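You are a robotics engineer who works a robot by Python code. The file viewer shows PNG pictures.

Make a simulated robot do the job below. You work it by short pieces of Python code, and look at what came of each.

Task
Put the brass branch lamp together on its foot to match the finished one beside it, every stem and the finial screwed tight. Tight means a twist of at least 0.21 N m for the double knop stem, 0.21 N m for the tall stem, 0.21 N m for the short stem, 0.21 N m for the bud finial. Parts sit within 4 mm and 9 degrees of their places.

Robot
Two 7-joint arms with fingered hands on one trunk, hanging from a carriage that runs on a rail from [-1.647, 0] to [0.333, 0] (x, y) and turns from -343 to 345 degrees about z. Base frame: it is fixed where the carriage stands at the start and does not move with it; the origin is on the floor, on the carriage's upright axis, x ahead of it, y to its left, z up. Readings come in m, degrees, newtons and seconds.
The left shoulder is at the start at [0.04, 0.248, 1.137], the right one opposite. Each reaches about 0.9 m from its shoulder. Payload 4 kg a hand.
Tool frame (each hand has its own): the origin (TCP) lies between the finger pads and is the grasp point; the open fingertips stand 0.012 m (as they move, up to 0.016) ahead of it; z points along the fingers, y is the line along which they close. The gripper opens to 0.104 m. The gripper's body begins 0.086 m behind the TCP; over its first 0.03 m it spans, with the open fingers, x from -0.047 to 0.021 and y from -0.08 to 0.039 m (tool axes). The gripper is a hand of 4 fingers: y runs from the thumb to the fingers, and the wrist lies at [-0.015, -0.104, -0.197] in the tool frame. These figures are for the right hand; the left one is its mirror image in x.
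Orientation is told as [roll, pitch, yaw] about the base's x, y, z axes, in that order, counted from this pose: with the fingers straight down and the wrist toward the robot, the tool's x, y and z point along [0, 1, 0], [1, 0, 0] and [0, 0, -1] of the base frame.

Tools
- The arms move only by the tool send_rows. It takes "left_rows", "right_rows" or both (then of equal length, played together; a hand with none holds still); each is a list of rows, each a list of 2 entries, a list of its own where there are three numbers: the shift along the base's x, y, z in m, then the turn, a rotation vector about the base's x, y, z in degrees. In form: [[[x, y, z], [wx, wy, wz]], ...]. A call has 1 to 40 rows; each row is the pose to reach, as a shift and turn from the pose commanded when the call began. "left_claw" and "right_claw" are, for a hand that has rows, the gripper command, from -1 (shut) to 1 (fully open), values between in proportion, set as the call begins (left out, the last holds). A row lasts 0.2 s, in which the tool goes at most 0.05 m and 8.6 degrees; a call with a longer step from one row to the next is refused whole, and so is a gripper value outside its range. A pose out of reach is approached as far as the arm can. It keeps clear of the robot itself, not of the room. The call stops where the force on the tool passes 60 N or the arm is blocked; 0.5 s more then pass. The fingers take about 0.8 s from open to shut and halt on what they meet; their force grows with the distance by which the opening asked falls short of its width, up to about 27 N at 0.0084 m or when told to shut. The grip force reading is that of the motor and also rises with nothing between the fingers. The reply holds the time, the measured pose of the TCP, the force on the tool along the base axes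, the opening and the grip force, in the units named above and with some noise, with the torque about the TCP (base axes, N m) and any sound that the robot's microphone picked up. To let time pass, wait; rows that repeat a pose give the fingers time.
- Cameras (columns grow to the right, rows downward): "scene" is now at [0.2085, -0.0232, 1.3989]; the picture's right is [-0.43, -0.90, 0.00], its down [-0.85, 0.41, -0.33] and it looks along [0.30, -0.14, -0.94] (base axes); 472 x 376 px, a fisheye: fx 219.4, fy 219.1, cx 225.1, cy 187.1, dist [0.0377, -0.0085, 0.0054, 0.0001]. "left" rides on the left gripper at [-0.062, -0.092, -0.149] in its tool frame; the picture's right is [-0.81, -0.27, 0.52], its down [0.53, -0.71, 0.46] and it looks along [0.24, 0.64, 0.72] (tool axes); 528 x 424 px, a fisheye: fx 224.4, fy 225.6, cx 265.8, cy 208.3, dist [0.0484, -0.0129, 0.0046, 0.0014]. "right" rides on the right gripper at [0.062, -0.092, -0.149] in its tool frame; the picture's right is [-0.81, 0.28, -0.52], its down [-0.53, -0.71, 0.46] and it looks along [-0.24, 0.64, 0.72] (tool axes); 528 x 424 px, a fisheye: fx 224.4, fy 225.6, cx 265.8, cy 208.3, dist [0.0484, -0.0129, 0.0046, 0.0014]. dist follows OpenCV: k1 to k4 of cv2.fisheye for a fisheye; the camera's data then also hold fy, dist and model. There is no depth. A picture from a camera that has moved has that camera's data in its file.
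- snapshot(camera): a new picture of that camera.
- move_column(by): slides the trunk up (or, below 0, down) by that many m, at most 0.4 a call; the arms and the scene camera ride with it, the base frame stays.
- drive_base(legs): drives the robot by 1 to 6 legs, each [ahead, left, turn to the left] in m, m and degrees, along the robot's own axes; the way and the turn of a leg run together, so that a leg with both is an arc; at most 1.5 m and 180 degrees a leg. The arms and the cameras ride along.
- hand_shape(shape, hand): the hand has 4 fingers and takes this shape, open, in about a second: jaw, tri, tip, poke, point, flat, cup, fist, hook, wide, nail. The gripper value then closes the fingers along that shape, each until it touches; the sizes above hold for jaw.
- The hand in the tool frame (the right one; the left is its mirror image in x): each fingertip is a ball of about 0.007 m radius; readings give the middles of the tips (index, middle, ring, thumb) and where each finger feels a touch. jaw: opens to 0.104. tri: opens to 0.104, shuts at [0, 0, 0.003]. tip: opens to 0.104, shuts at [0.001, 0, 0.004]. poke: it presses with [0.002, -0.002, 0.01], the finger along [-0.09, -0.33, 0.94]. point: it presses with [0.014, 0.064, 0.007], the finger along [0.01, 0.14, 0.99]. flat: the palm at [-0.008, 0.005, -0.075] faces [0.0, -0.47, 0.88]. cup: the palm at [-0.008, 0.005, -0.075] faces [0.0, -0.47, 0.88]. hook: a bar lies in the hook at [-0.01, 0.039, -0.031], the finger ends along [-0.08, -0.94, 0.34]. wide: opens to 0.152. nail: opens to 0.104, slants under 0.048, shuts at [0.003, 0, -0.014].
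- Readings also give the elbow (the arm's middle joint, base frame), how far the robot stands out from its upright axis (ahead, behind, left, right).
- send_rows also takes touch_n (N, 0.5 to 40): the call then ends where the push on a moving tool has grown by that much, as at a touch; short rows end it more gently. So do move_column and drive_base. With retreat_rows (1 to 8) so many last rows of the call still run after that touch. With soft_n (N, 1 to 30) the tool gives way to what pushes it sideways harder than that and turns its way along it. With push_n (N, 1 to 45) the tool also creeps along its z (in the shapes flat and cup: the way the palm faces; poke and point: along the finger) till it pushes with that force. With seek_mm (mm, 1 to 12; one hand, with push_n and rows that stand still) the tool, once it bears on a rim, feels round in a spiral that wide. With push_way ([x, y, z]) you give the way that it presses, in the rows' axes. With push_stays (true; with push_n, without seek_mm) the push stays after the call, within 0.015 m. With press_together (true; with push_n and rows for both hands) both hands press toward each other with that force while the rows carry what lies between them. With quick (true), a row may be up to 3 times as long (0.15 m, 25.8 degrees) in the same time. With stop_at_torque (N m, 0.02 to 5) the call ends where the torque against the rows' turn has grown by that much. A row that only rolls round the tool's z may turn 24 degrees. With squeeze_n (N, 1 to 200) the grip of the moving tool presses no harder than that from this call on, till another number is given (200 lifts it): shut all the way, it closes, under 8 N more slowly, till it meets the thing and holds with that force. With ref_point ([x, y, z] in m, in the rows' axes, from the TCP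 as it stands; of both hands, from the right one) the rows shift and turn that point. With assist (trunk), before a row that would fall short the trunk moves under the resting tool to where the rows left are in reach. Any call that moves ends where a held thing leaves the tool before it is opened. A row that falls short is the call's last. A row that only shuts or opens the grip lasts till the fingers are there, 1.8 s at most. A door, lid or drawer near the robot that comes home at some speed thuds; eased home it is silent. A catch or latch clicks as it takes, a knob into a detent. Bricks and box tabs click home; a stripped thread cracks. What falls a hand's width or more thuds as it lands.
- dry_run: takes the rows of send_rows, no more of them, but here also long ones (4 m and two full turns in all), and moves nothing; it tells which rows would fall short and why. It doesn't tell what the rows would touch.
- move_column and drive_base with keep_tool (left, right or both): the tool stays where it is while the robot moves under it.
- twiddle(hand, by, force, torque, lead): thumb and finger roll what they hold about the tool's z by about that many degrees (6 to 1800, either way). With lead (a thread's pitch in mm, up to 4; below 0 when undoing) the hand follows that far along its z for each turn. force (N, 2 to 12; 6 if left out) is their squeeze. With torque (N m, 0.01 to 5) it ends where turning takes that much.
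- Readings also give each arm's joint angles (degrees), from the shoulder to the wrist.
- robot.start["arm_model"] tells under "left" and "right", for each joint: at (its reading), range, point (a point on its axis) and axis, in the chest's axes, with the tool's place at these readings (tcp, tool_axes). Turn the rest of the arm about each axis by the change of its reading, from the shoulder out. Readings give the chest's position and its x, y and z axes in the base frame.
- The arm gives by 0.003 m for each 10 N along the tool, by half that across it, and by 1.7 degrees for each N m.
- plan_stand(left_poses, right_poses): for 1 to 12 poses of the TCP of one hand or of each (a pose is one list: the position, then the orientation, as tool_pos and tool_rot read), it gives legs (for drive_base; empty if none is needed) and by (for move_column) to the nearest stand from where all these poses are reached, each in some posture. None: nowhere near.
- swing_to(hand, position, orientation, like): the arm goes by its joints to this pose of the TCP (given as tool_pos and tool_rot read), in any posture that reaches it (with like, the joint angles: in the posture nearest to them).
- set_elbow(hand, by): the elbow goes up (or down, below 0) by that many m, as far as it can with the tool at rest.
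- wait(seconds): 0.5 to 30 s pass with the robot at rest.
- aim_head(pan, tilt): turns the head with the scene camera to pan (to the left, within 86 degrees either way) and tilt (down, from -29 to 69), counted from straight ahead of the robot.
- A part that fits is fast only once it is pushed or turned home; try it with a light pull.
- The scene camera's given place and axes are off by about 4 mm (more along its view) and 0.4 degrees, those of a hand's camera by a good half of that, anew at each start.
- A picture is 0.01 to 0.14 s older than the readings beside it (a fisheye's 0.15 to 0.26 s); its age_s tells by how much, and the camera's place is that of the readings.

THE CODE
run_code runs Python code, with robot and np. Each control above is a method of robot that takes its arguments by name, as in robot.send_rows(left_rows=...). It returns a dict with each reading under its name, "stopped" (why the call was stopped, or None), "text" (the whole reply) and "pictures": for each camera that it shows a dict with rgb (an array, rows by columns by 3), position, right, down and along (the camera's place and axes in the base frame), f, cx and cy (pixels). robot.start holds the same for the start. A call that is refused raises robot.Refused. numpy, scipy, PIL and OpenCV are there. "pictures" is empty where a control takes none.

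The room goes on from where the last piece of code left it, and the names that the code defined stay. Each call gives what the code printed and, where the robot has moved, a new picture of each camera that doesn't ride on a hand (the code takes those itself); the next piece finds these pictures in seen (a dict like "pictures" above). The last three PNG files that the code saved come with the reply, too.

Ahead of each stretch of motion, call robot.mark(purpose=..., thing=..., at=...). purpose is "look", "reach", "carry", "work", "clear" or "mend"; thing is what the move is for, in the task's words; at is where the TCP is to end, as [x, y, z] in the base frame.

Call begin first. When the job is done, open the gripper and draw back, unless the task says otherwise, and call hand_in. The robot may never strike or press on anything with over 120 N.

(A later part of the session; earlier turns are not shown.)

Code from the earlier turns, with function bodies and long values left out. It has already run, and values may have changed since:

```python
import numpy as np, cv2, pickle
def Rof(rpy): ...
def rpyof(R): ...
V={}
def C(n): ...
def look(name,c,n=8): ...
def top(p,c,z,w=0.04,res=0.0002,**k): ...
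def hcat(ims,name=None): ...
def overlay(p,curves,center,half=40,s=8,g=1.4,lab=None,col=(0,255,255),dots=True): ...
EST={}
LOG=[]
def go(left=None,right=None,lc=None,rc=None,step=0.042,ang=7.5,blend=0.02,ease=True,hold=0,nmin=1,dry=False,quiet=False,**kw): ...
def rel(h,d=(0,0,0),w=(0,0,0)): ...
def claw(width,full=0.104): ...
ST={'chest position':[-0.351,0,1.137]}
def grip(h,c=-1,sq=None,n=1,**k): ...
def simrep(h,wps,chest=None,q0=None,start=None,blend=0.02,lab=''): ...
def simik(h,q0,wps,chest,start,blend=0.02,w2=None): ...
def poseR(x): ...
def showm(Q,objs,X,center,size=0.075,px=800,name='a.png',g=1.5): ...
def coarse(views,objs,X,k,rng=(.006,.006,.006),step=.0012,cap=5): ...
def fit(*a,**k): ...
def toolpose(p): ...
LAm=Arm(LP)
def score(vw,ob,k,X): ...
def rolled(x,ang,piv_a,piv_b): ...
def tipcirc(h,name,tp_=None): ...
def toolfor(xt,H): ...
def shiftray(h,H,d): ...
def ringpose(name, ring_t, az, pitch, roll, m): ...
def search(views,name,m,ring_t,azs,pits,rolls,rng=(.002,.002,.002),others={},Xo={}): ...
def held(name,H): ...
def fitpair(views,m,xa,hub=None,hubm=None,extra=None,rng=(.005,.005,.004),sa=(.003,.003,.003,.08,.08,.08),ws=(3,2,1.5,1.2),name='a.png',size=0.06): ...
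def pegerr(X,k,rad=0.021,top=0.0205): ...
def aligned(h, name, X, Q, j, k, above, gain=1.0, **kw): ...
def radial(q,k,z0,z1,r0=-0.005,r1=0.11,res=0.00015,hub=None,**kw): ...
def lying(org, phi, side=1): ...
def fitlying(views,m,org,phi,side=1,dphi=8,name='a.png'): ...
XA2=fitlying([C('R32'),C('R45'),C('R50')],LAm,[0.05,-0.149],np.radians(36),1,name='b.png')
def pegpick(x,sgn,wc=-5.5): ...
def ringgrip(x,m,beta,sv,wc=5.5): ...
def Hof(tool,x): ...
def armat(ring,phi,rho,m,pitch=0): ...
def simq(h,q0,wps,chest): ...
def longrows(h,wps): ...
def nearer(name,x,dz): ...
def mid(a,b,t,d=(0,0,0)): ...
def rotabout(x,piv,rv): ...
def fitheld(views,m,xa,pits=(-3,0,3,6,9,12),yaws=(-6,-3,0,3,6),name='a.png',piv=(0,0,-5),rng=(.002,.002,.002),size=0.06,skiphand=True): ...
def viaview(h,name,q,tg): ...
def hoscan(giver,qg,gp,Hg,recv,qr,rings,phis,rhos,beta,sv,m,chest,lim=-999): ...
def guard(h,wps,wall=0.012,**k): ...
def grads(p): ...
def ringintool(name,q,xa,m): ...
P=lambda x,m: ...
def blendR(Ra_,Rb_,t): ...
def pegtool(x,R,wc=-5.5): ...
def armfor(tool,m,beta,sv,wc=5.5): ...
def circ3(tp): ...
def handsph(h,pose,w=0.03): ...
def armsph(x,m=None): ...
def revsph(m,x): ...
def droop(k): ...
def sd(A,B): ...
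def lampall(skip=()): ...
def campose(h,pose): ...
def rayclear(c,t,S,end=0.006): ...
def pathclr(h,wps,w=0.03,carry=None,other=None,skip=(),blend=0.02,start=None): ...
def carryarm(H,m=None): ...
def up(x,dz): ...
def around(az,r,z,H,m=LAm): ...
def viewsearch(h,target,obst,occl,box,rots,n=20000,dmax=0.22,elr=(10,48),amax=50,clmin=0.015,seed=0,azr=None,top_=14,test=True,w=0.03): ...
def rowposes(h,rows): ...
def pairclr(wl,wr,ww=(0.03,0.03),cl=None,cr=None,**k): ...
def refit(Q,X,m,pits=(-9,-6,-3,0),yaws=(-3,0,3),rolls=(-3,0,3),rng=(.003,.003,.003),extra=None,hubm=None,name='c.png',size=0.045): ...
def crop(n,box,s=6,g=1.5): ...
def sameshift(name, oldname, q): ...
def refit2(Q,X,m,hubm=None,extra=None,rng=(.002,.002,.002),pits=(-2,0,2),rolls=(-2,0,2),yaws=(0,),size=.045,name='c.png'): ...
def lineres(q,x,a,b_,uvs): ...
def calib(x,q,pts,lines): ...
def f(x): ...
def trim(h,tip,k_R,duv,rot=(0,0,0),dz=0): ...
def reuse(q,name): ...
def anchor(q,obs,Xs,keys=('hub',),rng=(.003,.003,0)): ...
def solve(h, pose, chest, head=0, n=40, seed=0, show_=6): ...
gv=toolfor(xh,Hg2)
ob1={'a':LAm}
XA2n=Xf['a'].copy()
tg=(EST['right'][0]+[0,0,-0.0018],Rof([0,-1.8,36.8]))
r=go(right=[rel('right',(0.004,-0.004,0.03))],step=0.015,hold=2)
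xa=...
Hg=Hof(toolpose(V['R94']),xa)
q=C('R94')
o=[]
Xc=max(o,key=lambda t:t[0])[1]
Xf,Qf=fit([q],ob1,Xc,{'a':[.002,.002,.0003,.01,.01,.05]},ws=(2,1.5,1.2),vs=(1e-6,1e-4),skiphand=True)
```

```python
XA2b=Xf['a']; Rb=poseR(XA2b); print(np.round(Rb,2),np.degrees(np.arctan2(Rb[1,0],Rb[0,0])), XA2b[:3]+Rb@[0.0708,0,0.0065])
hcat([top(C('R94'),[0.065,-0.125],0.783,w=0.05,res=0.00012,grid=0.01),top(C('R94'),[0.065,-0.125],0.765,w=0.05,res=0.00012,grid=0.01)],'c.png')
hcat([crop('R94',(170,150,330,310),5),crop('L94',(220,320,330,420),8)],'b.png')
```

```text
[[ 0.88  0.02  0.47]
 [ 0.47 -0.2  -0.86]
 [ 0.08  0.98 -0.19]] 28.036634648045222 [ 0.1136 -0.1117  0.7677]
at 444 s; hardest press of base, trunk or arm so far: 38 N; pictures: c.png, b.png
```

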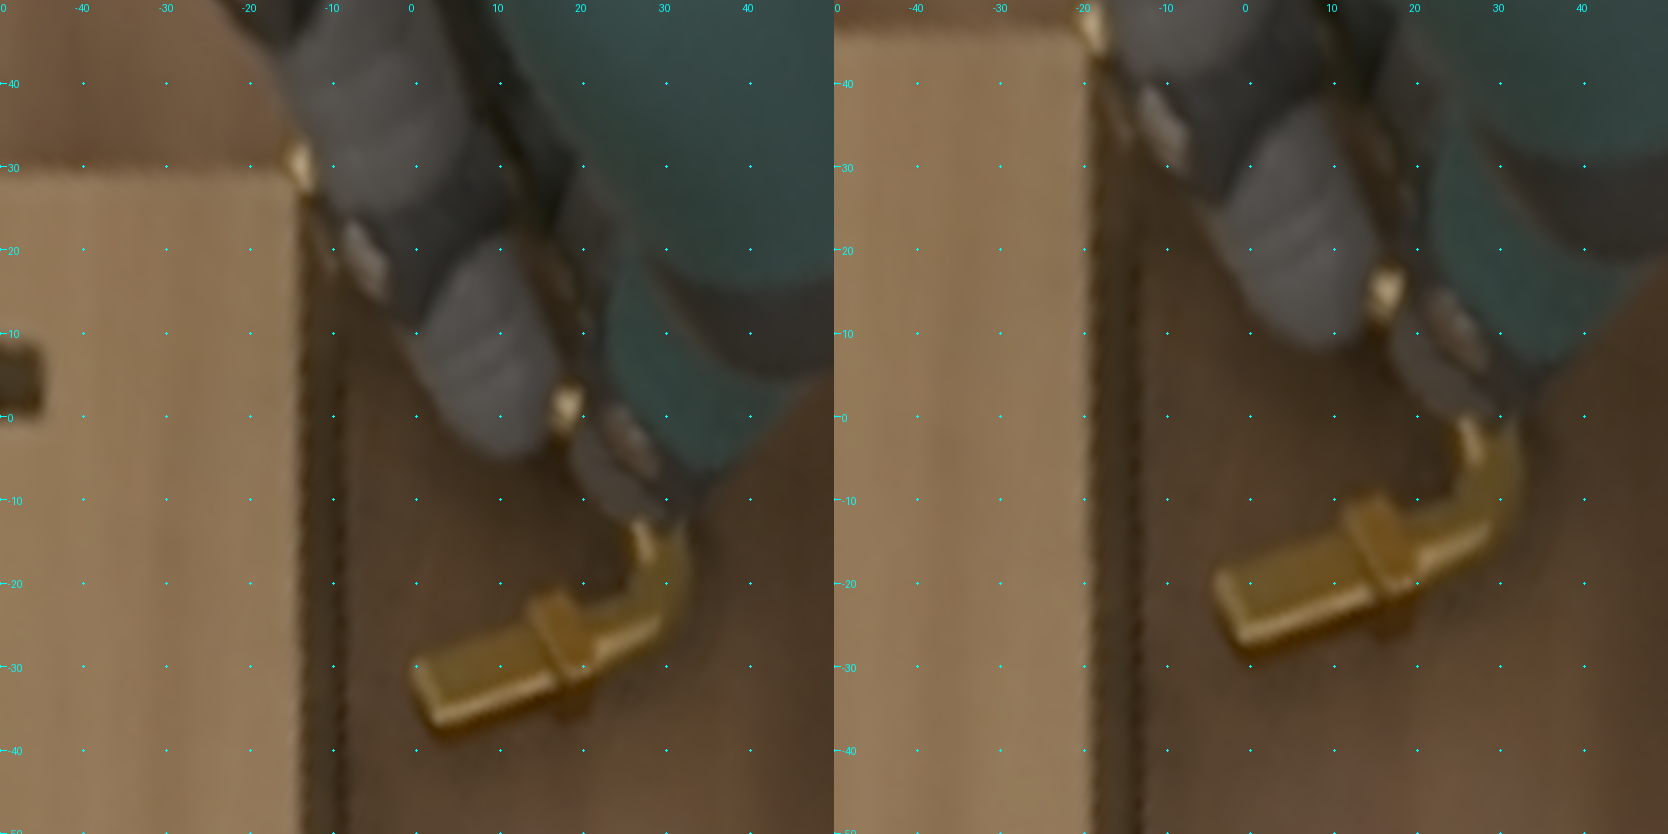

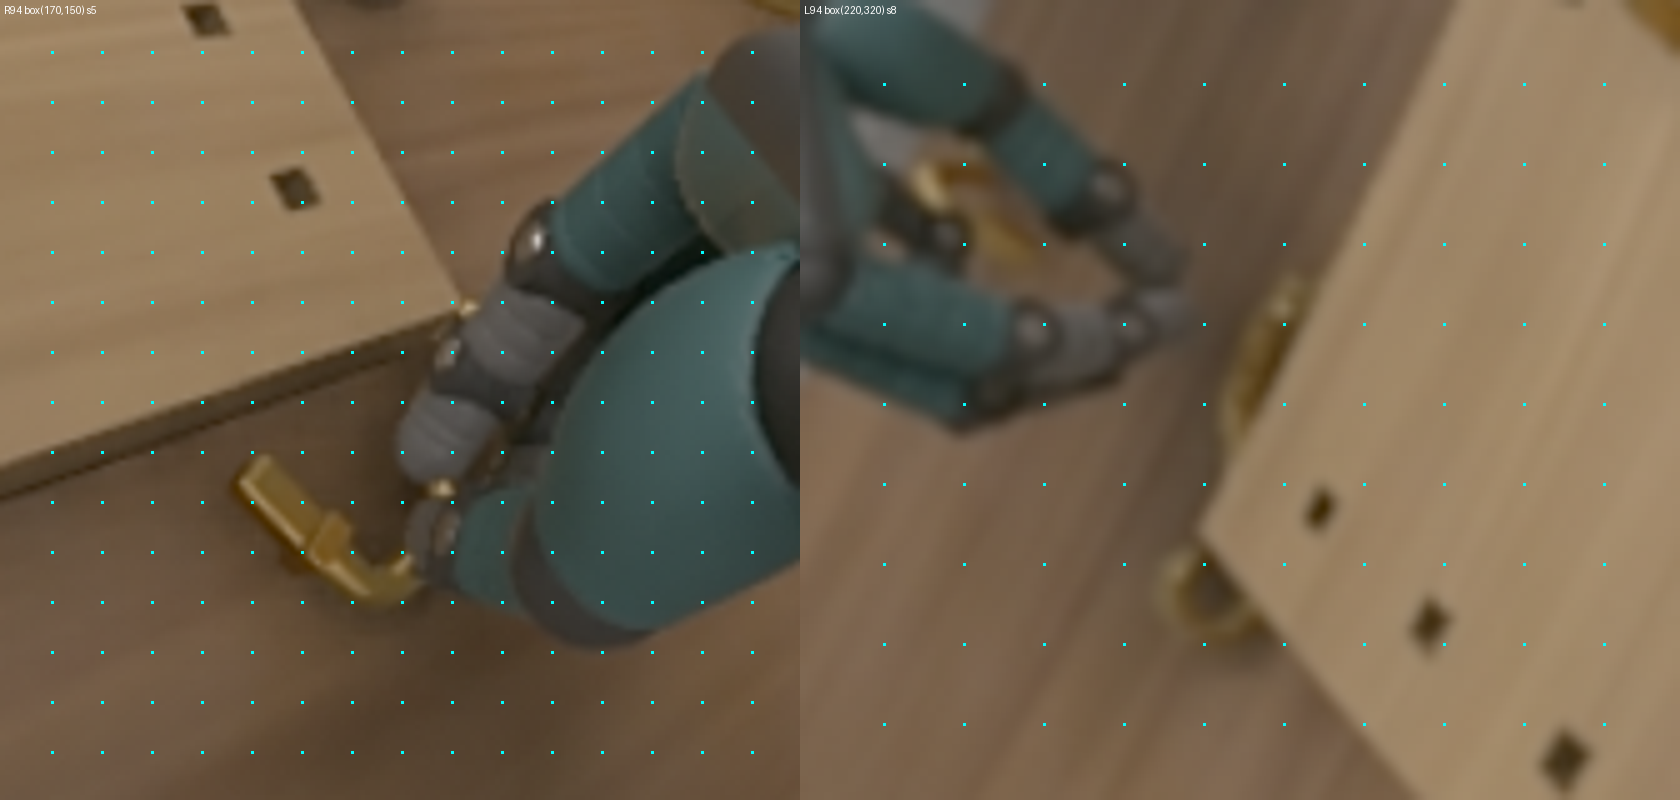

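```python
pc=XA2b[:3]+Rb@[0,0,-0.004]+[0.0007,0.0008,0]; Rp=Rof([2.5,-0.8,12.5]); print(pc)
robot.mark(purpose="mend",thing="last long arm",at=[float(pc[0]),float(pc[1]),0.772])
wp=[(np.r_[pc[:2],0.797],Rp)]; guard('right',wp)
r=go(right=wp,rc=claw(0.02),step=0.01,hold=2); print(r['right_fingertips'])
look('R95','right'); q=C('R95')
Xc=coarse([q],ob1,{'a':XA2b},'a',rng=(.003,.003,0),step=.0005)
Xf,Qf=fit([q],ob1,Xc,{'a':[.002,.002,.0003,.01,.01,.05]},ws=(2,1.5,1.2),vs=(1e-6,1e-4),skiphand=True)
showm([q],ob1,Xf,XA2b[:3]+poseR(XA2b)@[0.025,0,0.0],size=0.06,name='c.png'); print(Xf['a']-XA2b, EST['right'][0]-toolpose(V['R95'])[0])
```

```text
[ 0.047  -0.135   0.7641]
right clr [0.044 0.102 0.291] q [ 39.  30. -95.  70.  -2. -31.  87.] elb [-0.212 -0.384  1.233] margin j3 39 min|j6| 11
t 445.8 stopped: None chest [-0.4378, -0.0009, 1.4636]
  right [0.0463, -0.1341, 0.7974] [2.7, -0.6, 12.4] F [0.9, 0.2, -0.6] T [0.02, 0.03, 0.01] w 0.0213 g 0.2 tri q [38.8, 29.5, -94.0, 70.1, -0.7, -30.7, 85.4] elb [-0.2156, -0.3856, 1.2287]
  > right_mean force: [0.1, 0.0, 0.37]
  > right joints allow a turn about the tool's z of: [110.0, -90.0]
[[0.0092, 0.016, 0.0043], [-0.0084, 0.0174, 0.0037], [-0.0247, -0.0071, -0.055], [-0.0001, -0.0173, 0.0029]]
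  a [ 0.0484 -0.1392  0.7633] tilt [88.7 48.3 32. ] sd [0.3 0.2 0.3] [0.5 0.5 0.5]
  pts [(0, 'a', 90, 0.37)]
[ 0.0002  0.0001 -0.      0.0091 -0.007  -0.0277] [-0.001  -0.0012  0.0005]
at 446 s; hardest press of base, trunk or arm so far: 38 N; pictures: scene, c.png
```

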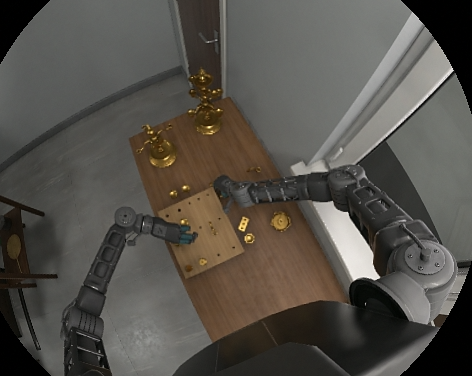

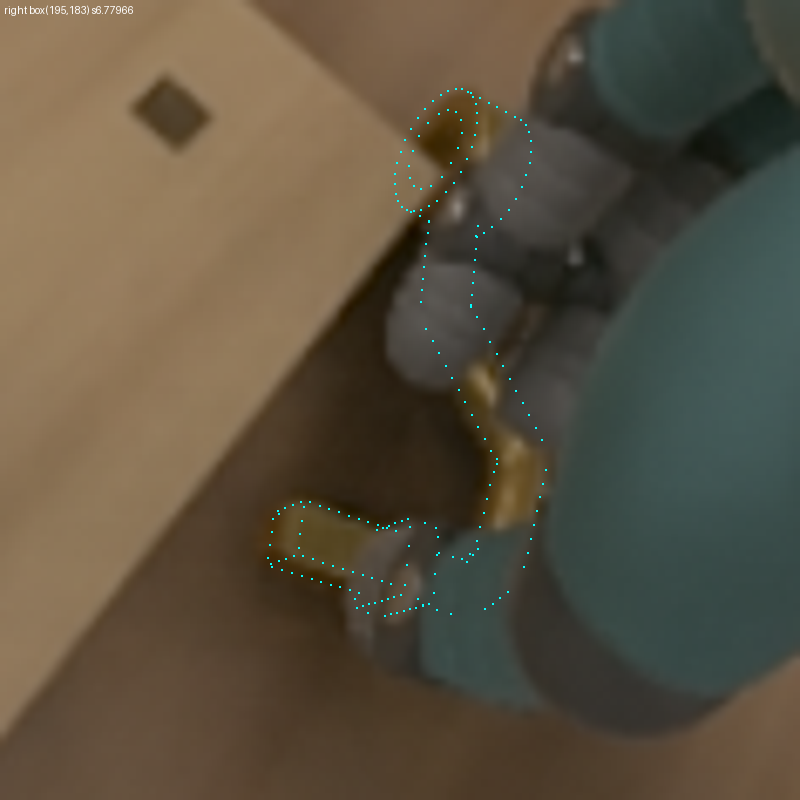

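```python
XA2b=Xf['a']; Rb=poseR(XA2b); des=XA2b[:3]+Rb@[0,0,-0.004]; dd=des-toolpose(V['R95'])[0]; dd[2]=0; print(dd)
p0=EST['right'][0]+dd
r=go(right=[(np.r_[p0[:2],0.783],Rp)],step=0.012,quiet=True)
r=go(right=[(np.r_[p0[:2],0.767],Rp)],step=0.003,ease=False,touch_n=3); print(r['right_fingertips'])
look('R96','right'); q=C('R96')
Xc=coarse([q],ob1,{'a':XA2b},'a',rng=(.003,.003,0),step=.0005)
Xf,Qf=fit([q],ob1,Xc,{'a':[.002,.002,.0003,.01,.01,.05]},ws=(2,1.5,1.2),vs=(1e-6,1e-4),skiphand=True)
showm(Qf,ob1,Xf,XA2b[:3]+poseR(XA2b)@[0.015,0,0.0],size=0.04,name='c.png'); print(Xf['a']-XA2b)
Hg=Hof(toolpose(V['R96']),Xf['a']); print('peg in right',np.round((Hg[0]+Hg[1]@[0,0,-0.0055])*1e3,1))
```

```text
[-0.0012 -0.0022  0.    ]
t 448.4 stopped: stopped in row 6 (right hand): the force on the tool changed by as much as was asked; the commanded pose now lies on the row's line, as far along as the tool got chest [-0.4378, -0.001, 1.4638]
  right [0.0468, -0.1366, 0.7724] [2.4, -0.7, 12.4] F [-0.2, -0.7, 2.0] T [-0.04, -0.07, -0.03] w 0.0211 g 0.0 tri q [36.8, 26.3, -93.5, 63.2, -4.4, -27.1, 88.0] elb [-0.221, -0.3671, 1.2172]
  > right_touch: [-, [-0.008, 0.0328, 0.0026], -, -]
  > right joints allow a turn about the tool's z of: [90.0, -70.0]
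  > stopped in row 6 (right hand): the force on the tool changed by as much as was asked; the commanded pose now lies on the row's line, as far along as the tool got
[[0.0092, 0.016, 0.0043], [-0.008, 0.0167, 0.0028], [-0.0247, -0.0071, -0.055], [-0.0001, -0.0173, 0.0029]]
  a [ 0.0467 -0.1399  0.7632] tilt [88.9 47.8 31.7] sd [0.3 0.2 0.3] [0.5 0.5 0.5]
  pts [(0, 'a', 68, 0.37)]
[-0.0017 -0.0007 -0.0001  0.0036 -0.0085 -0.0042]
peg in right [ 1.  -1.2  8.4]
at 448 s; hardest press of base, trunk or arm so far: 38 N; pictures: scene, c.png
```

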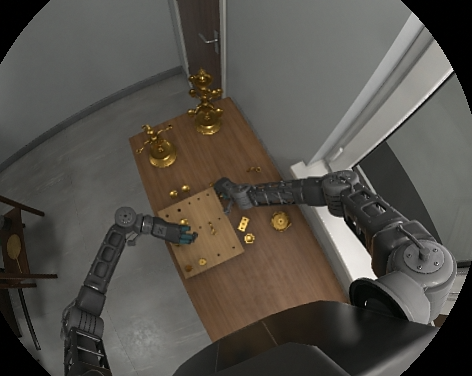

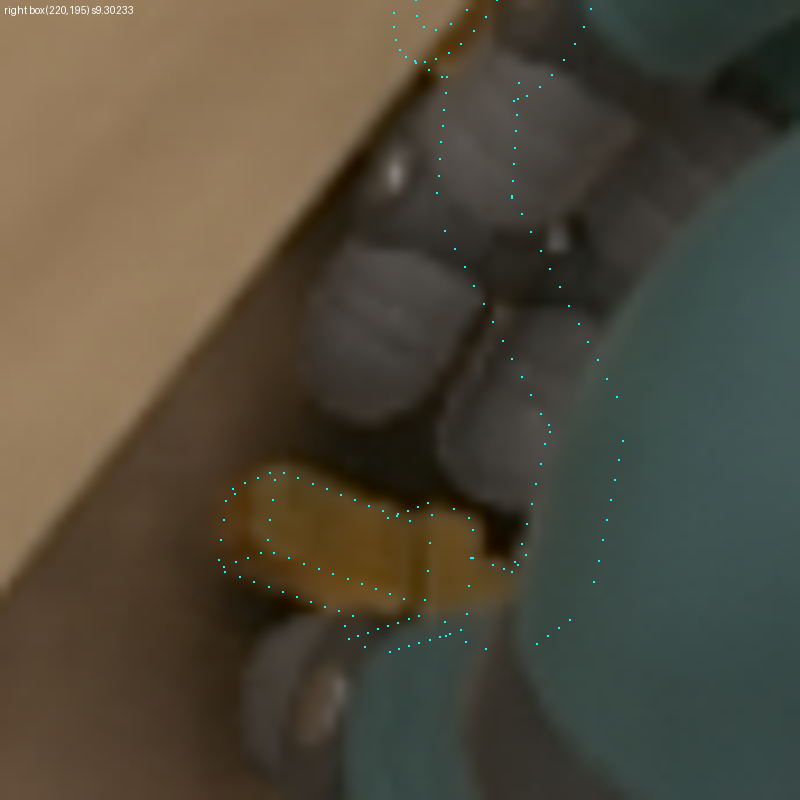

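```python
r=grip('right',-1,sq=10,n=2)
look('R97','right'); q=C('R97')
hcat([crop('R96',(215,205,305,295),9,1.8),crop('R97',(215,205,305,295),9,1.8)],'c.png')
```

```text
t 449.6 stopped: None chest [-0.4378, -0.0009, 1.4638]
  right [0.0466, -0.1365, 0.7724] [2.5, -0.7, 12.6] F [-1.2, 0.4, -1.3] T [0.02, -0.02, -0.02] w 0.0084 g 8.7 tri q [36.9, 26.4, -93.6, 63.2, -4.1, -27.1, 87.8] elb [-0.2183, -0.3679, 1.219]
  > right_mean force: [-0.21, 0.12, 0.68]
  > right_touch: [-, -, -, [-0.0002, -0.0092, 0.0032]]
  > right joints allow a turn about the tool's z of: [90.0, -70.0]
  tips [[0.0091, 0.0042, 0.0043], [-0.0079, 0.0103, 0.0048], [-0.0247, -0.0071, -0.055], [0.0003, -0.0157, 0.0037]]
at 450 s; hardest press of base, trunk or arm so far: 38 N; pictures: scene, c.png
```

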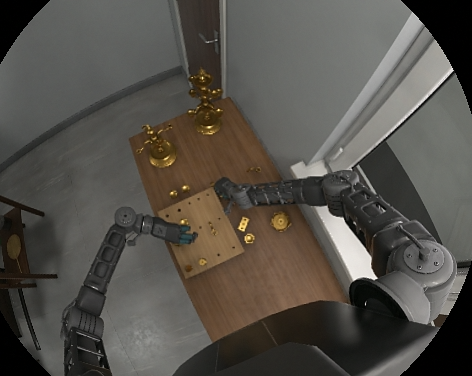

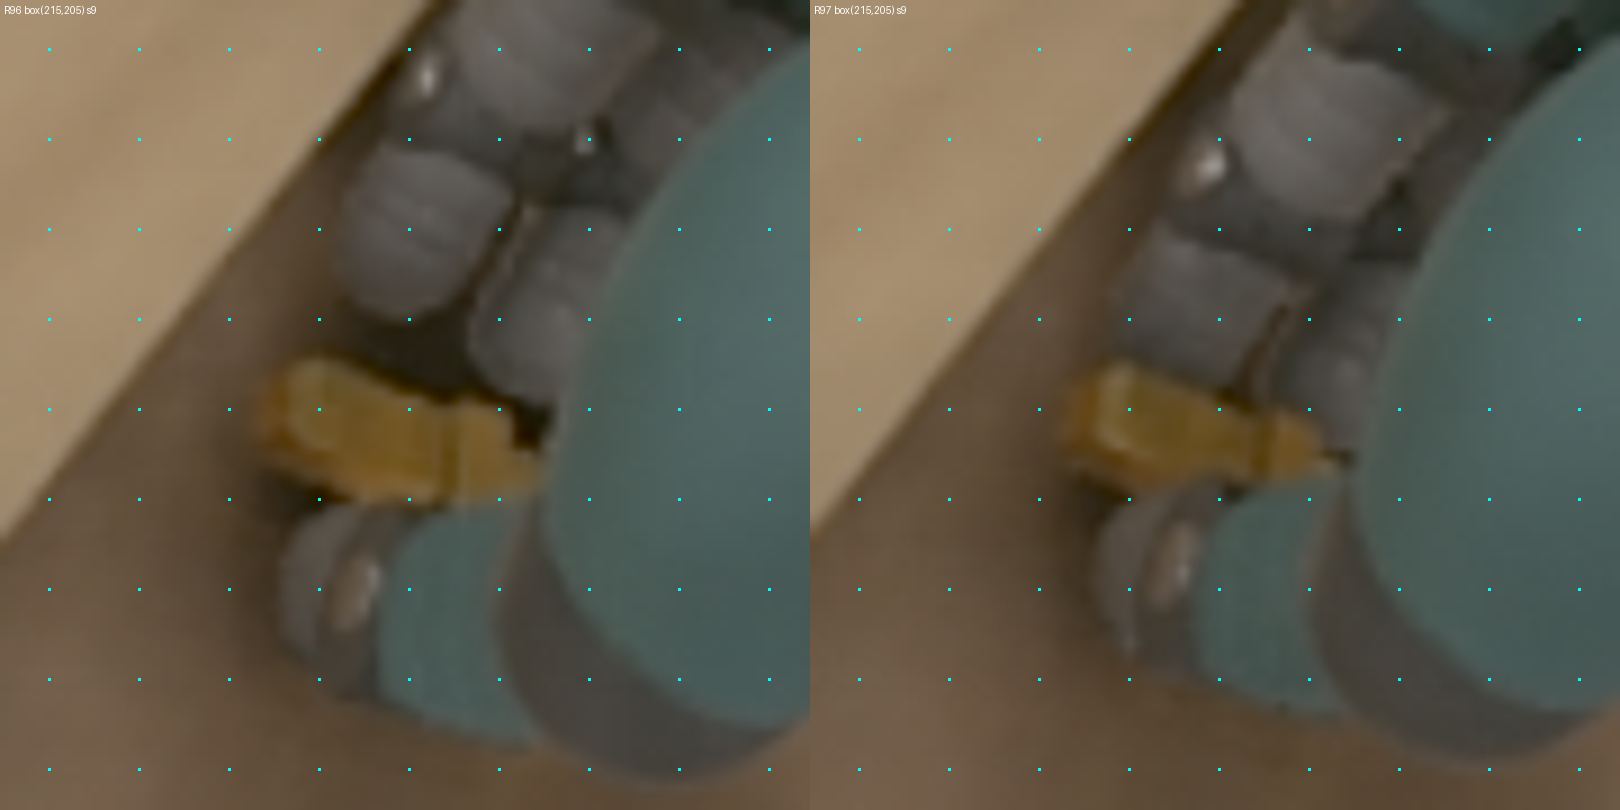

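```python
r=grip('right',-1,sq=10,n=2)
look('R98','right')
hcat([crop('R97',(215,205,305,295),9,1.8),crop('R98',(215,205,305,295),9,1.8)],'c.png')
```

```text
t 450.6 stopped: None chest [-0.4377, -0.0009, 1.4638]
  right [0.0469, -0.1364, 0.7726] [2.5, -0.7, 12.6] F [0.6, 0.8, 0.4] T [0.03, 0.01, 0.0] w 0.0055 g 10.1 tri q [36.9, 26.4, -93.6, 63.2, -4.2, -27.1, 87.9] elb [-0.2183, -0.3679, 1.219]
  > right_mean force: [0.46, -0.02, -0.01]
  > right_touch: [[0.0076, -0.0001, 0.004], [-0.0083, 0.0035, 0.0039], -, [0.0002, -0.0086, 0.003]]
  > right joints allow a turn about the tool's z of: [90.0, -70.0]
  tips [[0.0089, 0.0037, 0.0028], [-0.0082, 0.0074, 0.0045], [-0.0248, -0.0067, -0.0642], [0.0012, -0.0131, 0.0031]]
at 451 s; hardest press of base, trunk or arm so far: 38 N; pictures: scene, c.png
```

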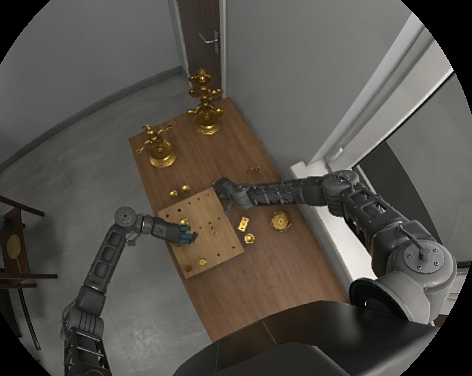

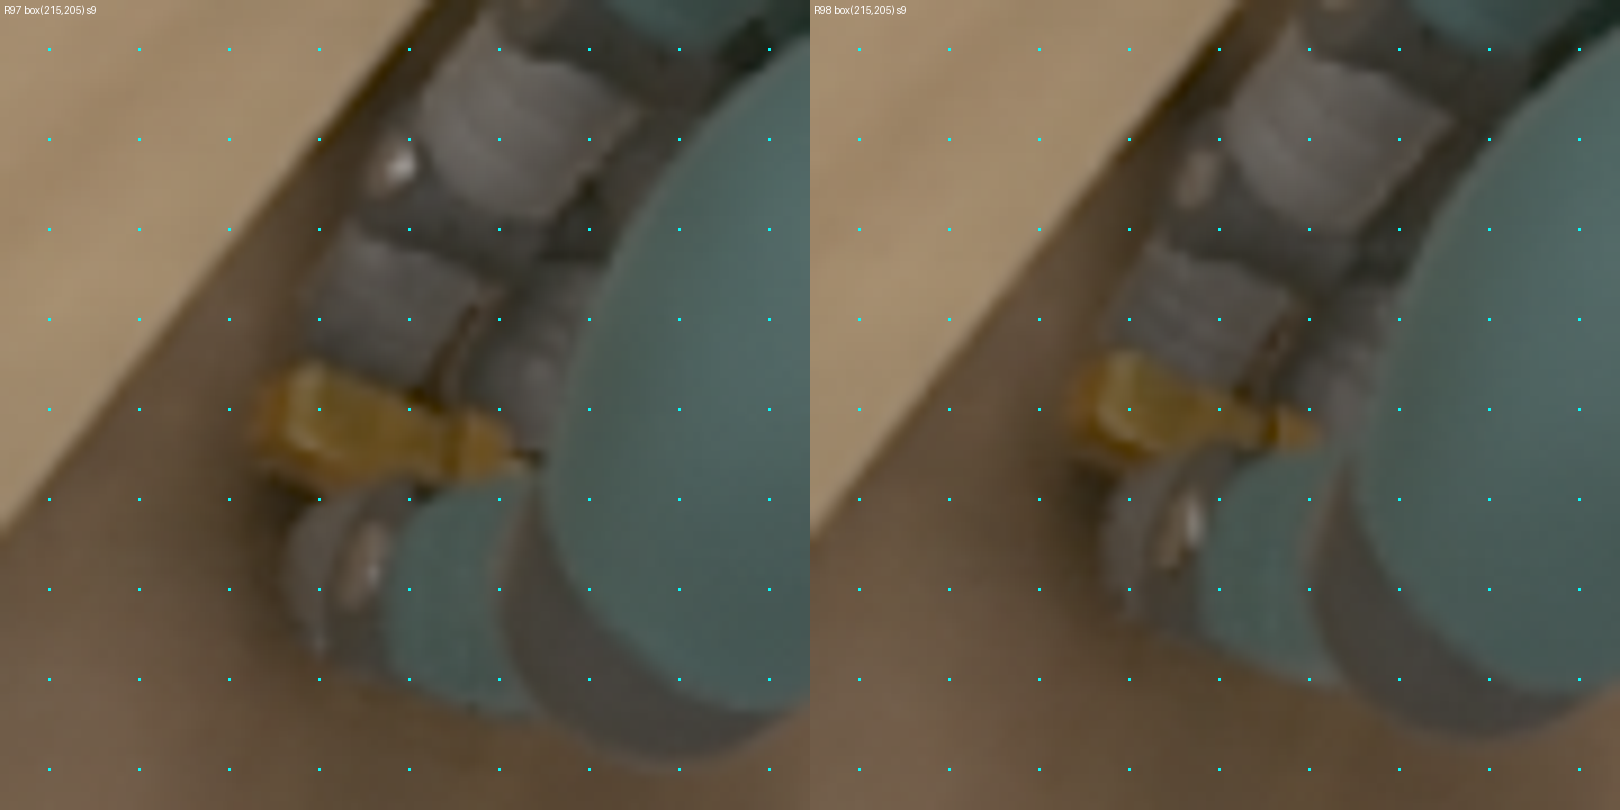

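```python
robot.mark(purpose="carry",thing="last long arm to the left hand",at=[float(x) for x in gv[0]])
r=go(right=[rel('right',(0.002,-0.004,0.03))],step=0.01,hold=2); print(r['right_fingertips'])
look('R99','right'); look('L99','left')
if not r['stopped']:
    xa,Q=fitheld([C('R99'),C('L99')],LAm,held('R99',(Hg[0]+[0,-0.0015,-0.002],Hg[1])),pits=(-4,0,4,8),yaws=(-9,-6,-3,0,3),name='c.png',size=0.07)
    Hg=Hof(toolpose(V['R99']),xa); print('peg in right',np.round((Hg[0]+Hg[1]@[0,0,-0.0055])*1e3,1)); print(np.round(Hg[1],2))
```

```text
t 452.0 stopped: None chest [-0.4378, -0.0009, 1.4638]
  right [0.0478, -0.1399, 0.8026] [2.5, -0.7, 12.5] F [-0.2, -0.3, -0.4] T [0.03, 0.04, -0.04] w 0.005 g 9.7 tri q [39.3, 30.9, -94.0, 71.6, -0.1, -30.9, 84.8] elb [-0.218, -0.3883, 1.2352]
  > right_mean force: [0.1, -0.07, -0.52]
  > right_touch: [[0.008, 0.0003, 0.0027], [-0.0078, 0.0029, 0.0041], -, [-0.0007, -0.008, 0.0029]]
  > right joints allow a turn about the tool's z of: [110.0, -90.0]
[[0.0091, 0.0049, 0.0032], [-0.0082, 0.0074, 0.0045], [-0.026, -0.004, -0.0644], [0.0012, -0.0131, 0.0031]]
[(769, -4, -6), (758, -4, -3), (703, -4, -9), (687, -4, 0)]
  a [ 0.0452 -0.1442  0.7963] tilt [94.3 41.2 20.1] sd [1.  0.9 1.2] [1.  0.6 0.8]
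  pts [(0, 'a', 82, 0.3), (1, 'a', 139, 0.32)]
peg in right [ 1.8 -3.1  3.6]
[[ 0.2  -0.17 -0.97]
 [ 0.98  0.11  0.18]
 [ 0.08 -0.98  0.18]]
at 452 s; hardest press of base, trunk or arm so far: 38 N; pictures: scene, c.png
```

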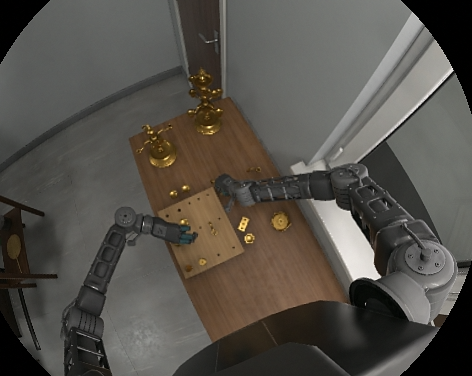

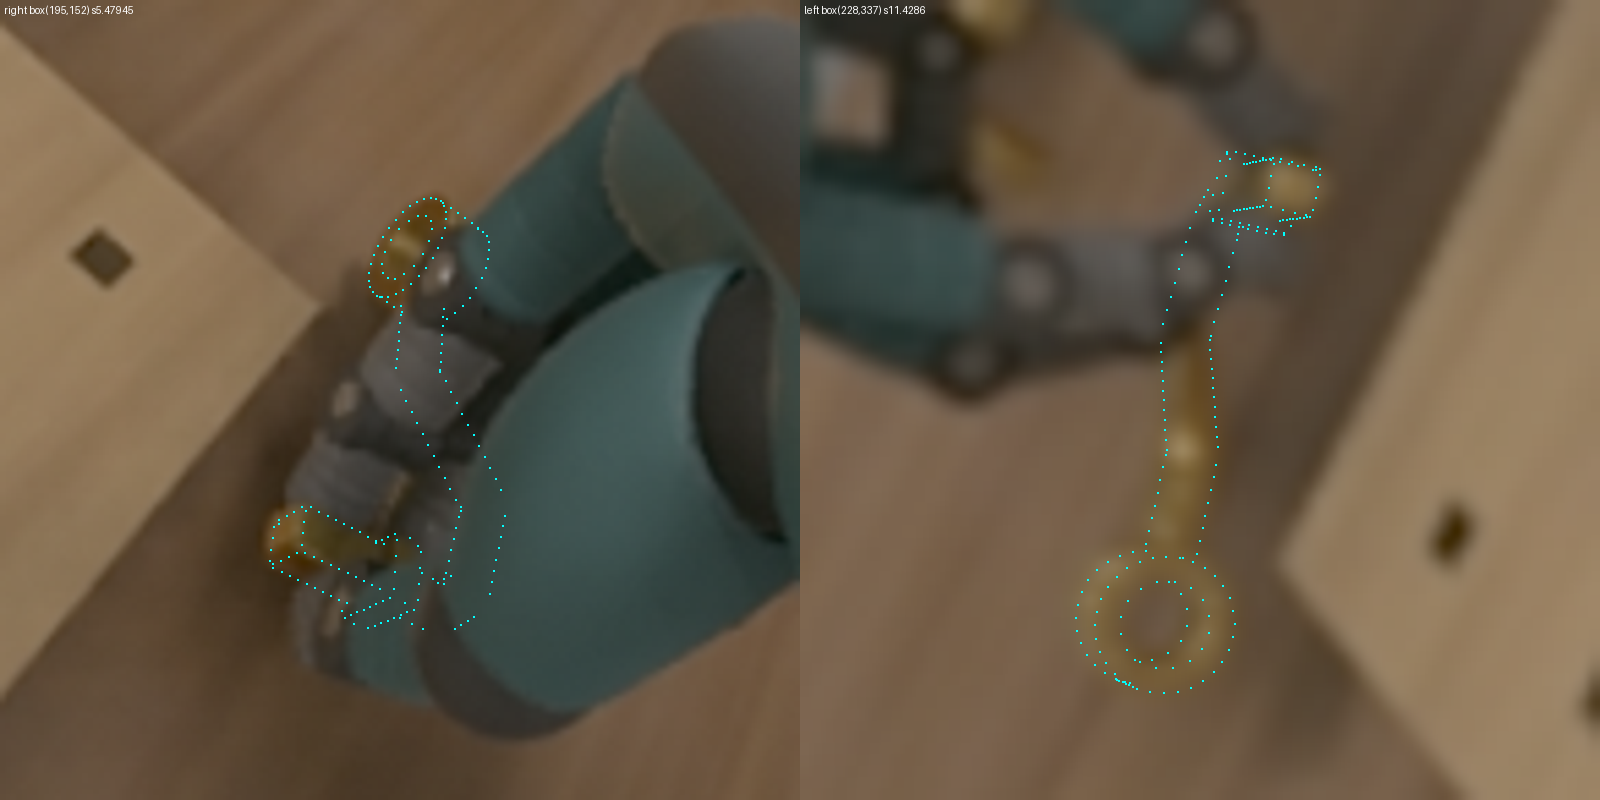

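```python
xh=armat([-0.09,0.0,0.90],172,35,LAm,0); rcv=ringgrip(xh,LAm,52,1); gv=toolfor(xh,Hg); print(gv[0],rpyof(gv[1]))
a=(EST['right'][0]+[0,0,0.045],EST['right'][1])
wr=[mid(a,gv,0.12,d=(0,-0.012,0.0)),mid(a,gv,0.55,d=(0.0,-0.02,0.01)),gv]
guard('right',wr,wall=0.01); 
o=simik('right',ST['right_joint angles'],wr,np.array(ST['chest position']),EST['right'],0.02); print(np.round(np.array([np.r_[q,e*100] for q,e in o[::4]])))
pathclr('right',wr,0.005,carryarm(Hg),handsph('left',EST['left'],0.036))
go(right=wr,dry=True)
```

```text
[-0.0236 -0.0188  0.8939] [-65.1238 -12.3898 171.2869]
right clr [0.028 0.064 0.2  ] q [ 43.  -2. -51.   2. -72. 100. -26.] elb [-0.188 -0.252  1.214] margin j4 -42 min|j6| 0
[[ 39.  31. -94.  72.  -0. -31.  85. -21. -39. 123.]
 [ 39.  33. -93.  74.  -3. -30.  85. -22. -40. 124.]
 [ 38.  34. -93.  76.  -6. -29.  86. -22. -41. 124.]
 [ 38.  36. -93.  78.  -9. -28.  86. -23. -41. 124.]
 [ 38.  37. -92.  80. -12. -27.  86. -23. -42. 124.]
 [ 37.  39. -91.  82. -15. -25.  86. -23. -43. 125.]
 [ 37.  40. -91.  83. -18. -24.  86. -24. -43. 125.]
 [ 36.  41. -89.  84. -22. -22.  86. -24. -44. 125.]
 [ 34.  41. -88.  84. -26. -20.  87. -25. -44. 125.]
 [ 32.  41. -85.  84. -31. -18.  88. -26. -44. 124.]
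 [ 30.  42. -82.  83. -36. -15.  89. -26. -44. 124.]
 [ 27.  42. -79.  83. -41. -12.  90. -27. -44. 123.]
 [ 24.  41. -74.  83. -46.  -9.  90. -28. -44. 123.]
 [ 20.  40. -68.  82. -52.  -5.  90. -30. -44. 122.]
 [ 15.  39. -61.  82. -57.  -0.  88. -31. -43. 121.]
 [ 11.  37. -54.  81. -59.   5.  84. -33. -42. 120.]
 [  8.  35. -49.  80. -60.  10.  79. -34. -41. 119.]
 [  6.  33. -45.  79. -60.  14.  75. -35. -41. 118.]
 [  4.  32. -42.  79. -59.  17.  70. -35. -40. 118.]
 [  4.  31. -40.  78. -58.  21.  66. -36. -40. 118.]
 [  3.  30. -38.  77. -58.  24.  62. -36. -39. 117.]
 [  3.  29. -37.  76. -57.  28.  59. -36. -39. 117.]
 [  3.  28. -36.  75. -57.  31.  56. -36. -39. 117.]
 [  3.  28. -35.  74. -56.  34.  53. -36. -38. 117.]
 [  3.  27. -35.  73. -56.  37.  50. -35. -38. 117.]
 [  4.  27. -34.  71. -56.  39.  48. -35. -38. 117.]
 [  4.  26. -34.  70. -55.  42.  45. -35. -38. 117.]
 [  5.  26. -34.  69. -55.  45.  43. -35. -38. 117.]
 [  6.  26. -34.  68. -55.  48.  41. -34. -37. 117.]
 [  7.  25. -34.  66. -55.  50.  38. -34. -37. 117.]
 [  7.  25. -34.  65. -55.  53.  36. -33. -37. 117.]
 [  8.  24. -34.  63. -55.  55.  34. -33. -37. 117.]
 [  9.  24. -35.  61. -55.  58.  32. -32. -36. 117.]
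 [ 11.  23. -35.  60. -55.  60.  30. -32. -36. 117.]
 [ 12.  23. -36.  58. -56.  63.  27. -31. -36. 117.]
 [ 13.  22. -36.  56. -56.  65.  25. -30. -35. 117.]
 [ 14.  21. -37.  54. -56.  67.  23. -30. -35. 117.]
 [ 15.  21. -37.  53. -57.  70.  21. -29. -35. 117.]
 [ 17.  20. -38.  51. -57.  72.  19. -29. -34. 117.]
 [ 18.  19. -38.  49. -58.  74.  17. -28. -34. 117.]
 [ 19.  18. -39.  47. -58.  76.  15. -27. -33. 118.]
 [ 21.  17. -40.  45. -59.  78.  12. -26. -33. 118.]
 [ 22.  17. -41.  42. -60.  80.  10. -26. -32. 118.]
 [ 23.  16. -41.  40. -60.  82.   8. -25. -32. 118.]
 [ 25.  15. -42.  38. -61.  84.   5. -24. -31. 118.]
 [ 26.  14. -43.  36. -62.  86.   3. -24. -30. 119.]
 [ 28.  12. -44.  33. -63.  87.   0. -23. -30. 119.]
 [ 29.  11. -45.  30. -64.  89.  -2. -22. -29. 119.]
 [ 31.  10. -46.  27. -65.  91.  -5. -21. -28. 120.]
 [ 33.   8. -47.  24. -66.  93.  -8. -20. -27. 120.]
 [ 35.   6. -48.  19. -67.  94. -12. -19. -26. 121.]
 [ 37.   4. -49.  14. -68.  96. -16. -18. -23. 122.]
 [ 49.  -9. -50. -18. -70. 102. -32. -14. -10. 133.]
 [ 29.  13. -49.  41. -69.  94.  -6. -29. -38. 118.]
 [ 43.  -3. -50.   2. -73. 100. -26. -15. -17. 127.]]
right hand-lamp/fin/zmin[/load-lamp/zmin][/other] [0.254 0.221 0.791 0.213 0.78  0.078] at [0.   0.99 0.   0.   0.   0.99]
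22 rows: right hand would fall short: row 21, 22 (row 21: the arm is stretched; short by 0.007 m and 7.0 degrees; the last pose is in reach with the trunk moved by -0.1 m; with assist the robot looks for a place from which the rows are in reach)
right fingertips at the last pose, as now bent (base frame): [[-0.032, -0.018, 0.886], [-0.03, -0.01, 0.902], [-0.016, -0.069, 0.942], [-0.012, -0.018, 0.889]]
at 452 s; hardest press of base, trunk or arm so far: 38 N; pictures: scene
```

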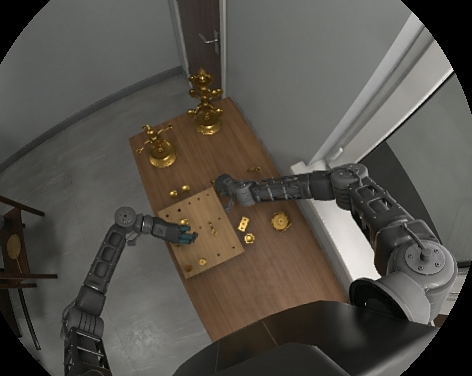

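```python
ch=np.array(ST['chest position']); qR=np.array(ST['right_joint angles']); qL=np.array(ST['left_joint angles']); out=[]
a=(EST['right'][0]+[0,0,0.03],EST['right'][1])
for ring in ([-0.12,0.0,0.89],[-0.08,0.0,0.89],[-0.10,0.03,0.89]):
  for phi in (160,172):
    for rho in (25,35):
      for pit in (12,24):
        x=armat(ring,phi,rho,LAm,pit); g=toolfor(x,Hg); rc_=ringgrip(x,LAm,52,1)
        q2,m2,a2,e2=simq('left',qL,[rc_],ch)
        q1,m1,a1,e1=simq('right',qR,[mid(a,g,0.1,d=(0.005,0.01,0.0)),mid(a,g,0.4,d=(0.02,0.03,0.0)),g],ch)
        print(ring,phi,rho,pit,'giver',round(m1),np.round(q1),np.round(e1[-1],2),round(e1[:,1].min(),3),'recv',round(m2),np.round(q2),np.round(e2[-1],2))
```

```text
[-0.12, 0.0, 0.89] 160 25 12 giver -5 [  53.   23. -125.   54. -169.  -66.  130.] [-0.16 -0.35  1.26] -0.416 recv 38 [  27.   26.  -68.   77.   95.  -69. -132.] [-0.25  0.36  1.2 ]
[-0.12, 0.0, 0.89] 160 25 24 giver -3 [  60.   28. -130.   69. -167.  -51.  119.] [-0.15 -0.38  1.3 ] -0.417 recv 35 [  23.   30.  -66.   85.   91.  -60. -137.] [-0.27  0.39  1.2 ]
[-0.12, 0.0, 0.89] 160 35 12 giver -6 [  59.   26. -129.   65. -170.  -54.  138.] [-0.15 -0.37  1.29] -0.418 recv 27 [  26.   23.  -64.   69.  104.  -75. -145.] [-0.25  0.35  1.19]
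[-0.12, 0.0, 0.89] 160 35 24 giver -1 [  67.   29. -135.   79. -165.  -39.  125.] [-0.14 -0.39  1.33] -0.423 recv 20 [  22.   27.  -63.   77.  100.  -67. -152.] [-0.27  0.37  1.19]
[-0.12, 0.0, 0.89] 172 25 12 giver -13 [  52.   13. -126.   37. -177.  -80.  134.] [-0.16 -0.3   1.25] -0.416 recv 38 [  23.   30.  -66.   84.   94.  -59. -124.] [-0.27  0.38  1.2 ]
[-0.12, 0.0, 0.89] 172 25 24 giver -13 [  60.   20. -130.   58. -177.  -63.  125.] [-0.14 -0.34  1.29] -0.417 recv 38 [  19.   33.  -65.   91.   87.  -50. -128.] [-0.29  0.4   1.2 ]
[-0.12, 0.0, 0.89] 172 35 12 giver 30 [ 24.  17. -48.  53. -76.  85. -12.] [-0.25 -0.32  1.18] -0.417 recv 33 [  20.   28.  -61.   77.  104.  -64. -139.] [-0.28  0.37  1.19]
[-0.12, 0.0, 0.89] 172 35 24 giver 38 [ 18.  23. -47.  69. -82.  77. -12.] [-0.28 -0.35  1.18] -0.418 recv 26 [  16.   31.  -60.   84.  100.  -56. -146.] [-0.3   0.39  1.19]
[-0.08, 0.0, 0.89] 160 25 12 giver -5 [  52.   17. -125.   41. -169.  -73.  133.] [-0.16 -0.32  1.25] -0.413 recv 37 [  31.   21.  -67.   69.   98.  -72. -135.] [-0.23  0.34  1.2 ]
[-0.08, 0.0, 0.89] 160 25 24 giver -3 [  60.   24. -130.   60. -167.  -57.  123.] [-0.14 -0.36  1.29] -0.414 recv 32 [  27.   26.  -65.   78.   93.  -63. -140.] [-0.25  0.37  1.2 ]
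[-0.08, 0.0, 0.89] 160 35 12 giver 37 [ 21.  18. -42.  55. -75.  78.  -9.] [-0.27 -0.33  1.18] -0.414 recv 24 [  30.   18.  -63.   59.  105.  -79. -148.] [-0.23  0.32  1.2 ]
[-0.08, 0.0, 0.89] 160 35 24 giver -2 [  66.   25. -134.   71. -166.  -44.  130.] [-0.13 -0.37  1.32] -0.415 recv 18 [  26.   23.  -62.   69.  102.  -71. -154.] [-0.25  0.35  1.19]
[-0.08, 0.0, 0.89] 172 25 12 giver -97 [  40.   -6. -130.   -8. -171. -103.  138.] [-0.17 -0.25  1.23] -0.414 recv 38 [  27.   26.  -64.   76.   97.  -62. -127.] [-0.25  0.36  1.2 ]
[-0.08, 0.0, 0.89] 172 25 24 giver -12 [  58.   15. -129.   45. -176.  -70.  127.] [-0.14 -0.31  1.28] -0.414 recv 38 [  23.   30.  -64.   84.   90.  -53. -131.] [-0.27  0.39  1.2 ]
[-0.08, 0.0, 0.89] 172 35 12 giver 27 [ 32.  11. -50.  37. -75.  88. -18.] [-0.21 -0.29  1.2 ] -0.414 recv 31 [  25.   24.  -60.   69.  106.  -68. -141.] [-0.26  0.35  1.19]
[-0.08, 0.0, 0.89] 172 35 24 giver 36 [ 25.  19. -48.  59. -80.  79. -15.] [-0.25 -0.33  1.19] -0.415 recv 24 [  21.   28.  -59.   77.  102.  -60. -148.] [-0.28  0.37  1.19]
[-0.1, 0.03, 0.89] 160 25 12 giver -3 [  53.   17. -126.   48. -167.  -67.  132.] [-0.16 -0.32  1.26] -0.412 recv 37 [  28.   27.  -66.   75.   98.  -72. -135.] [-0.24  0.37  1.2 ]
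[-0.1, 0.03, 0.89] 160 25 24 giver 0 [  61.   22. -131.   65. -164.  -52.  121.] [-0.14 -0.35  1.29] -0.412 recv 31 [  24.   32.  -64.   83.   94.  -63. -141.] [-0.27  0.4   1.2 ]
[-0.1, 0.03, 0.89] 160 35 12 giver 40 [ 18.  17. -43.  60. -77.  75.  -6.] [-0.28 -0.33  1.17] -0.412 recv 24 [  27.   24.  -62.   66.  106.  -78. -148.] [-0.24  0.36  1.2 ]
[-0.1, 0.03, 0.89] 160 35 24 giver 2 [  67.   23. -135.   74. -162.  -40.  127.] [-0.12 -0.36  1.32] -0.412 recv 17 [  23.   29.  -61.   74.  103.  -71. -155.] [-0.27  0.38  1.2 ]
[-0.1, 0.03, 0.89] 172 25 12 giver -10 [  48.    3. -127.   22. -174.  -86.  136.] [-0.17 -0.24  1.23] -0.412 recv 38 [  24.   31.  -63.   82.   97.  -62. -128.] [-0.27  0.39  1.2 ]
[-0.1, 0.03, 0.89] 172 25 24 giver -10 [  59.   14. -130.   51. -174.  -65.  127.] [-0.13 -0.31  1.28] -0.413 recv 38 [  19.   35.  -63.   89.   91.  -52. -132.] [-0.29  0.41  1.2 ]
[-0.1, 0.03, 0.89] 172 35 12 giver 30 [ 28.  11. -50.  44. -76.  85. -14.] [-0.23 -0.29  1.19] -0.413 recv 30 [  21.   29.  -59.   74.  107.  -68. -142.] [-0.27  0.38  1.19]
[-0.1, 0.03, 0.89] 172 35 24 giver 39 [ 23.  18. -49.  63. -82.  76. -12.] [-0.26 -0.33  1.18] -0.413 recv 23 [  17.   33.  -58.   81.  103.  -60. -149.] [-0.3   0.4   1.19]
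at 452 s; hardest press of base, trunk or arm so far: 38 N; pictures: none, as the robot has not moved
```

```python
xh=armat([-0.115,0.0,0.895],172,35,LAm,14); rcv=ringgrip(xh,LAm,52,1); gv=toolfor(xh,Hg); print(gv[0],rpyof(gv[1]),rcv[0],rpyof(rcv[1]))
a=(EST['right'][0]+[0,0,0.025],EST['right'][1])
for d1,d2 in (((0,0,0),(0.01,0,0)),((0.005,0.005,0),(0.015,0.01,-0.005)),((0.0,-0.005,0),(0.01,-0.015,-0.01))):
    wr=[mid(a,gv,0.08,d=d1),mid(a,gv,0.45,d=d2),gv]
    o=simik('right',ST['right_joint angles'],wr,np.array(ST['chest position']),EST['right'],0.02); Qs=np.array([np.r_[q,e*100] for q,e in o]); i=np.abs(Qs[:,5]).argmin(); print(np.round(Qs[i]),np.round(Qs[-1]),Qs[:,8].min())
wr=[mid(a,gv,0.08),mid(a,gv,0.45,d=(0.01,0,0)),gv]
guard('right',wr)
lw=(rcv[0]-rcv[1][:,2]*0.035,rcv[1]); simrep('left',[lw])
pairclr([lw],wr,(0.036,0.005),None,carryarm(Hg))
OB=np.array([[-0.051-0.01*i,-0.030,0.80,0.015] for i in range(7)]+[[-0.006,0.07,0.80,0.028],[-0.072,0.13,0.80,0.028]]+[[-0.192,y,z,0.016] for y in(0.065,0.134) for z in np.arange(0.79,0.87,0.01)])
pathclr('right',wr,0.005,carryarm(Hg),OB)
go(left=[lw],right=wr,dry=True)
```

```text
[-0.0491 -0.0188  0.9056] [-65.2964   1.6092 171.3033] [-0.1153  0.0015  0.897 ] [  33.8592  -16.835  -145.5921]
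[ 14.  35. -60.  79. -71.  -1.  93. -32. -41. 119.] [ 23.  18. -47.  56. -78.  84. -11. -25. -33. 118.] -42.659497991447594
[ 15.  34. -61.  78. -69.  -1.  92. -31. -41. 119.] [ 23.  18. -47.  56. -78.  84. -12. -25. -33. 118.] -41.99901822616916
[ 12.  35. -57.  78. -70.   1.  93. -32. -41. 119.] [ 23.  18. -46.  56. -78.  85. -11. -25. -33. 118.] -42.84250755192433
right clr [0.043 0.077 0.246] q [ 23.  18. -47.  56. -78.  84. -11.] elb [-0.254 -0.327  1.182] margin j6 31 min|j6| 0
 left clr wall/table/lamp [0.522 0.142 0.468] end elbow [-0.289  0.406  1.201] q [  19.   34.  -59.   86.  104.  -64. -136.] margin j7 36
24 rows; hand-hand [119 122 128 135 144 152 144 136 128 122 113  99  85  72  60  49  39  31  26  22  21  22  23  24]
right hand-lamp/fin/zmin[/load-lamp/zmin][/other] [0.254 0.251 0.791 0.213 0.78  0.062] at [0.  0.  0.  0.  0.  0.7]
24 rows: every row is in reach
left fingertips at the last pose, as now bent (base frame): [[-0.144, 0.012, 0.923], [-0.134, 0.001, 0.933], [-0.106, 0.045, 0.98], [-0.099, 0.035, 0.914]]
right fingertips at the last pose, as now bent (base frame): [[-0.055, -0.019, 0.897], [-0.057, -0.01, 0.911], [-0.054, -0.067, 0.956], [-0.037, -0.018, 0.904]]
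at 452 s; hardest press of base, trunk or arm so far: 38 N; pictures: scene
```

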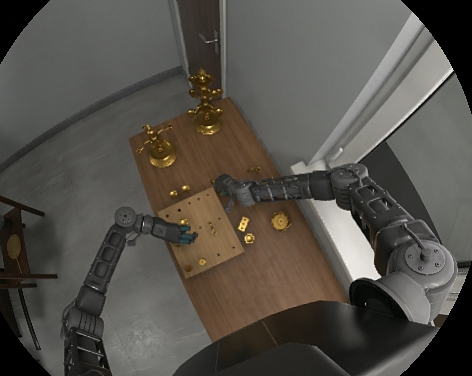

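```python
look('S99','scene'); p=C('S99')
cv=[np.array([[x,y,z] for x in np.linspace(-0.6,-0.07,40)]) for y,z in((-0.39,0.985),(-0.55,0.985),(-0.51,0.985))]+[np.array([[-0.07,y,z] for z in np.linspace(0.985,1.5,40)]) for y in(-0.453,-0.55)]
overlay(p,cv,np.array([-0.2,-0.5,1.1]),half=120,s=5,g=1.2).save('c.png')
```

```text
at 452 s; hardest press of base, trunk or arm so far: 38 N; pictures: c.png
```

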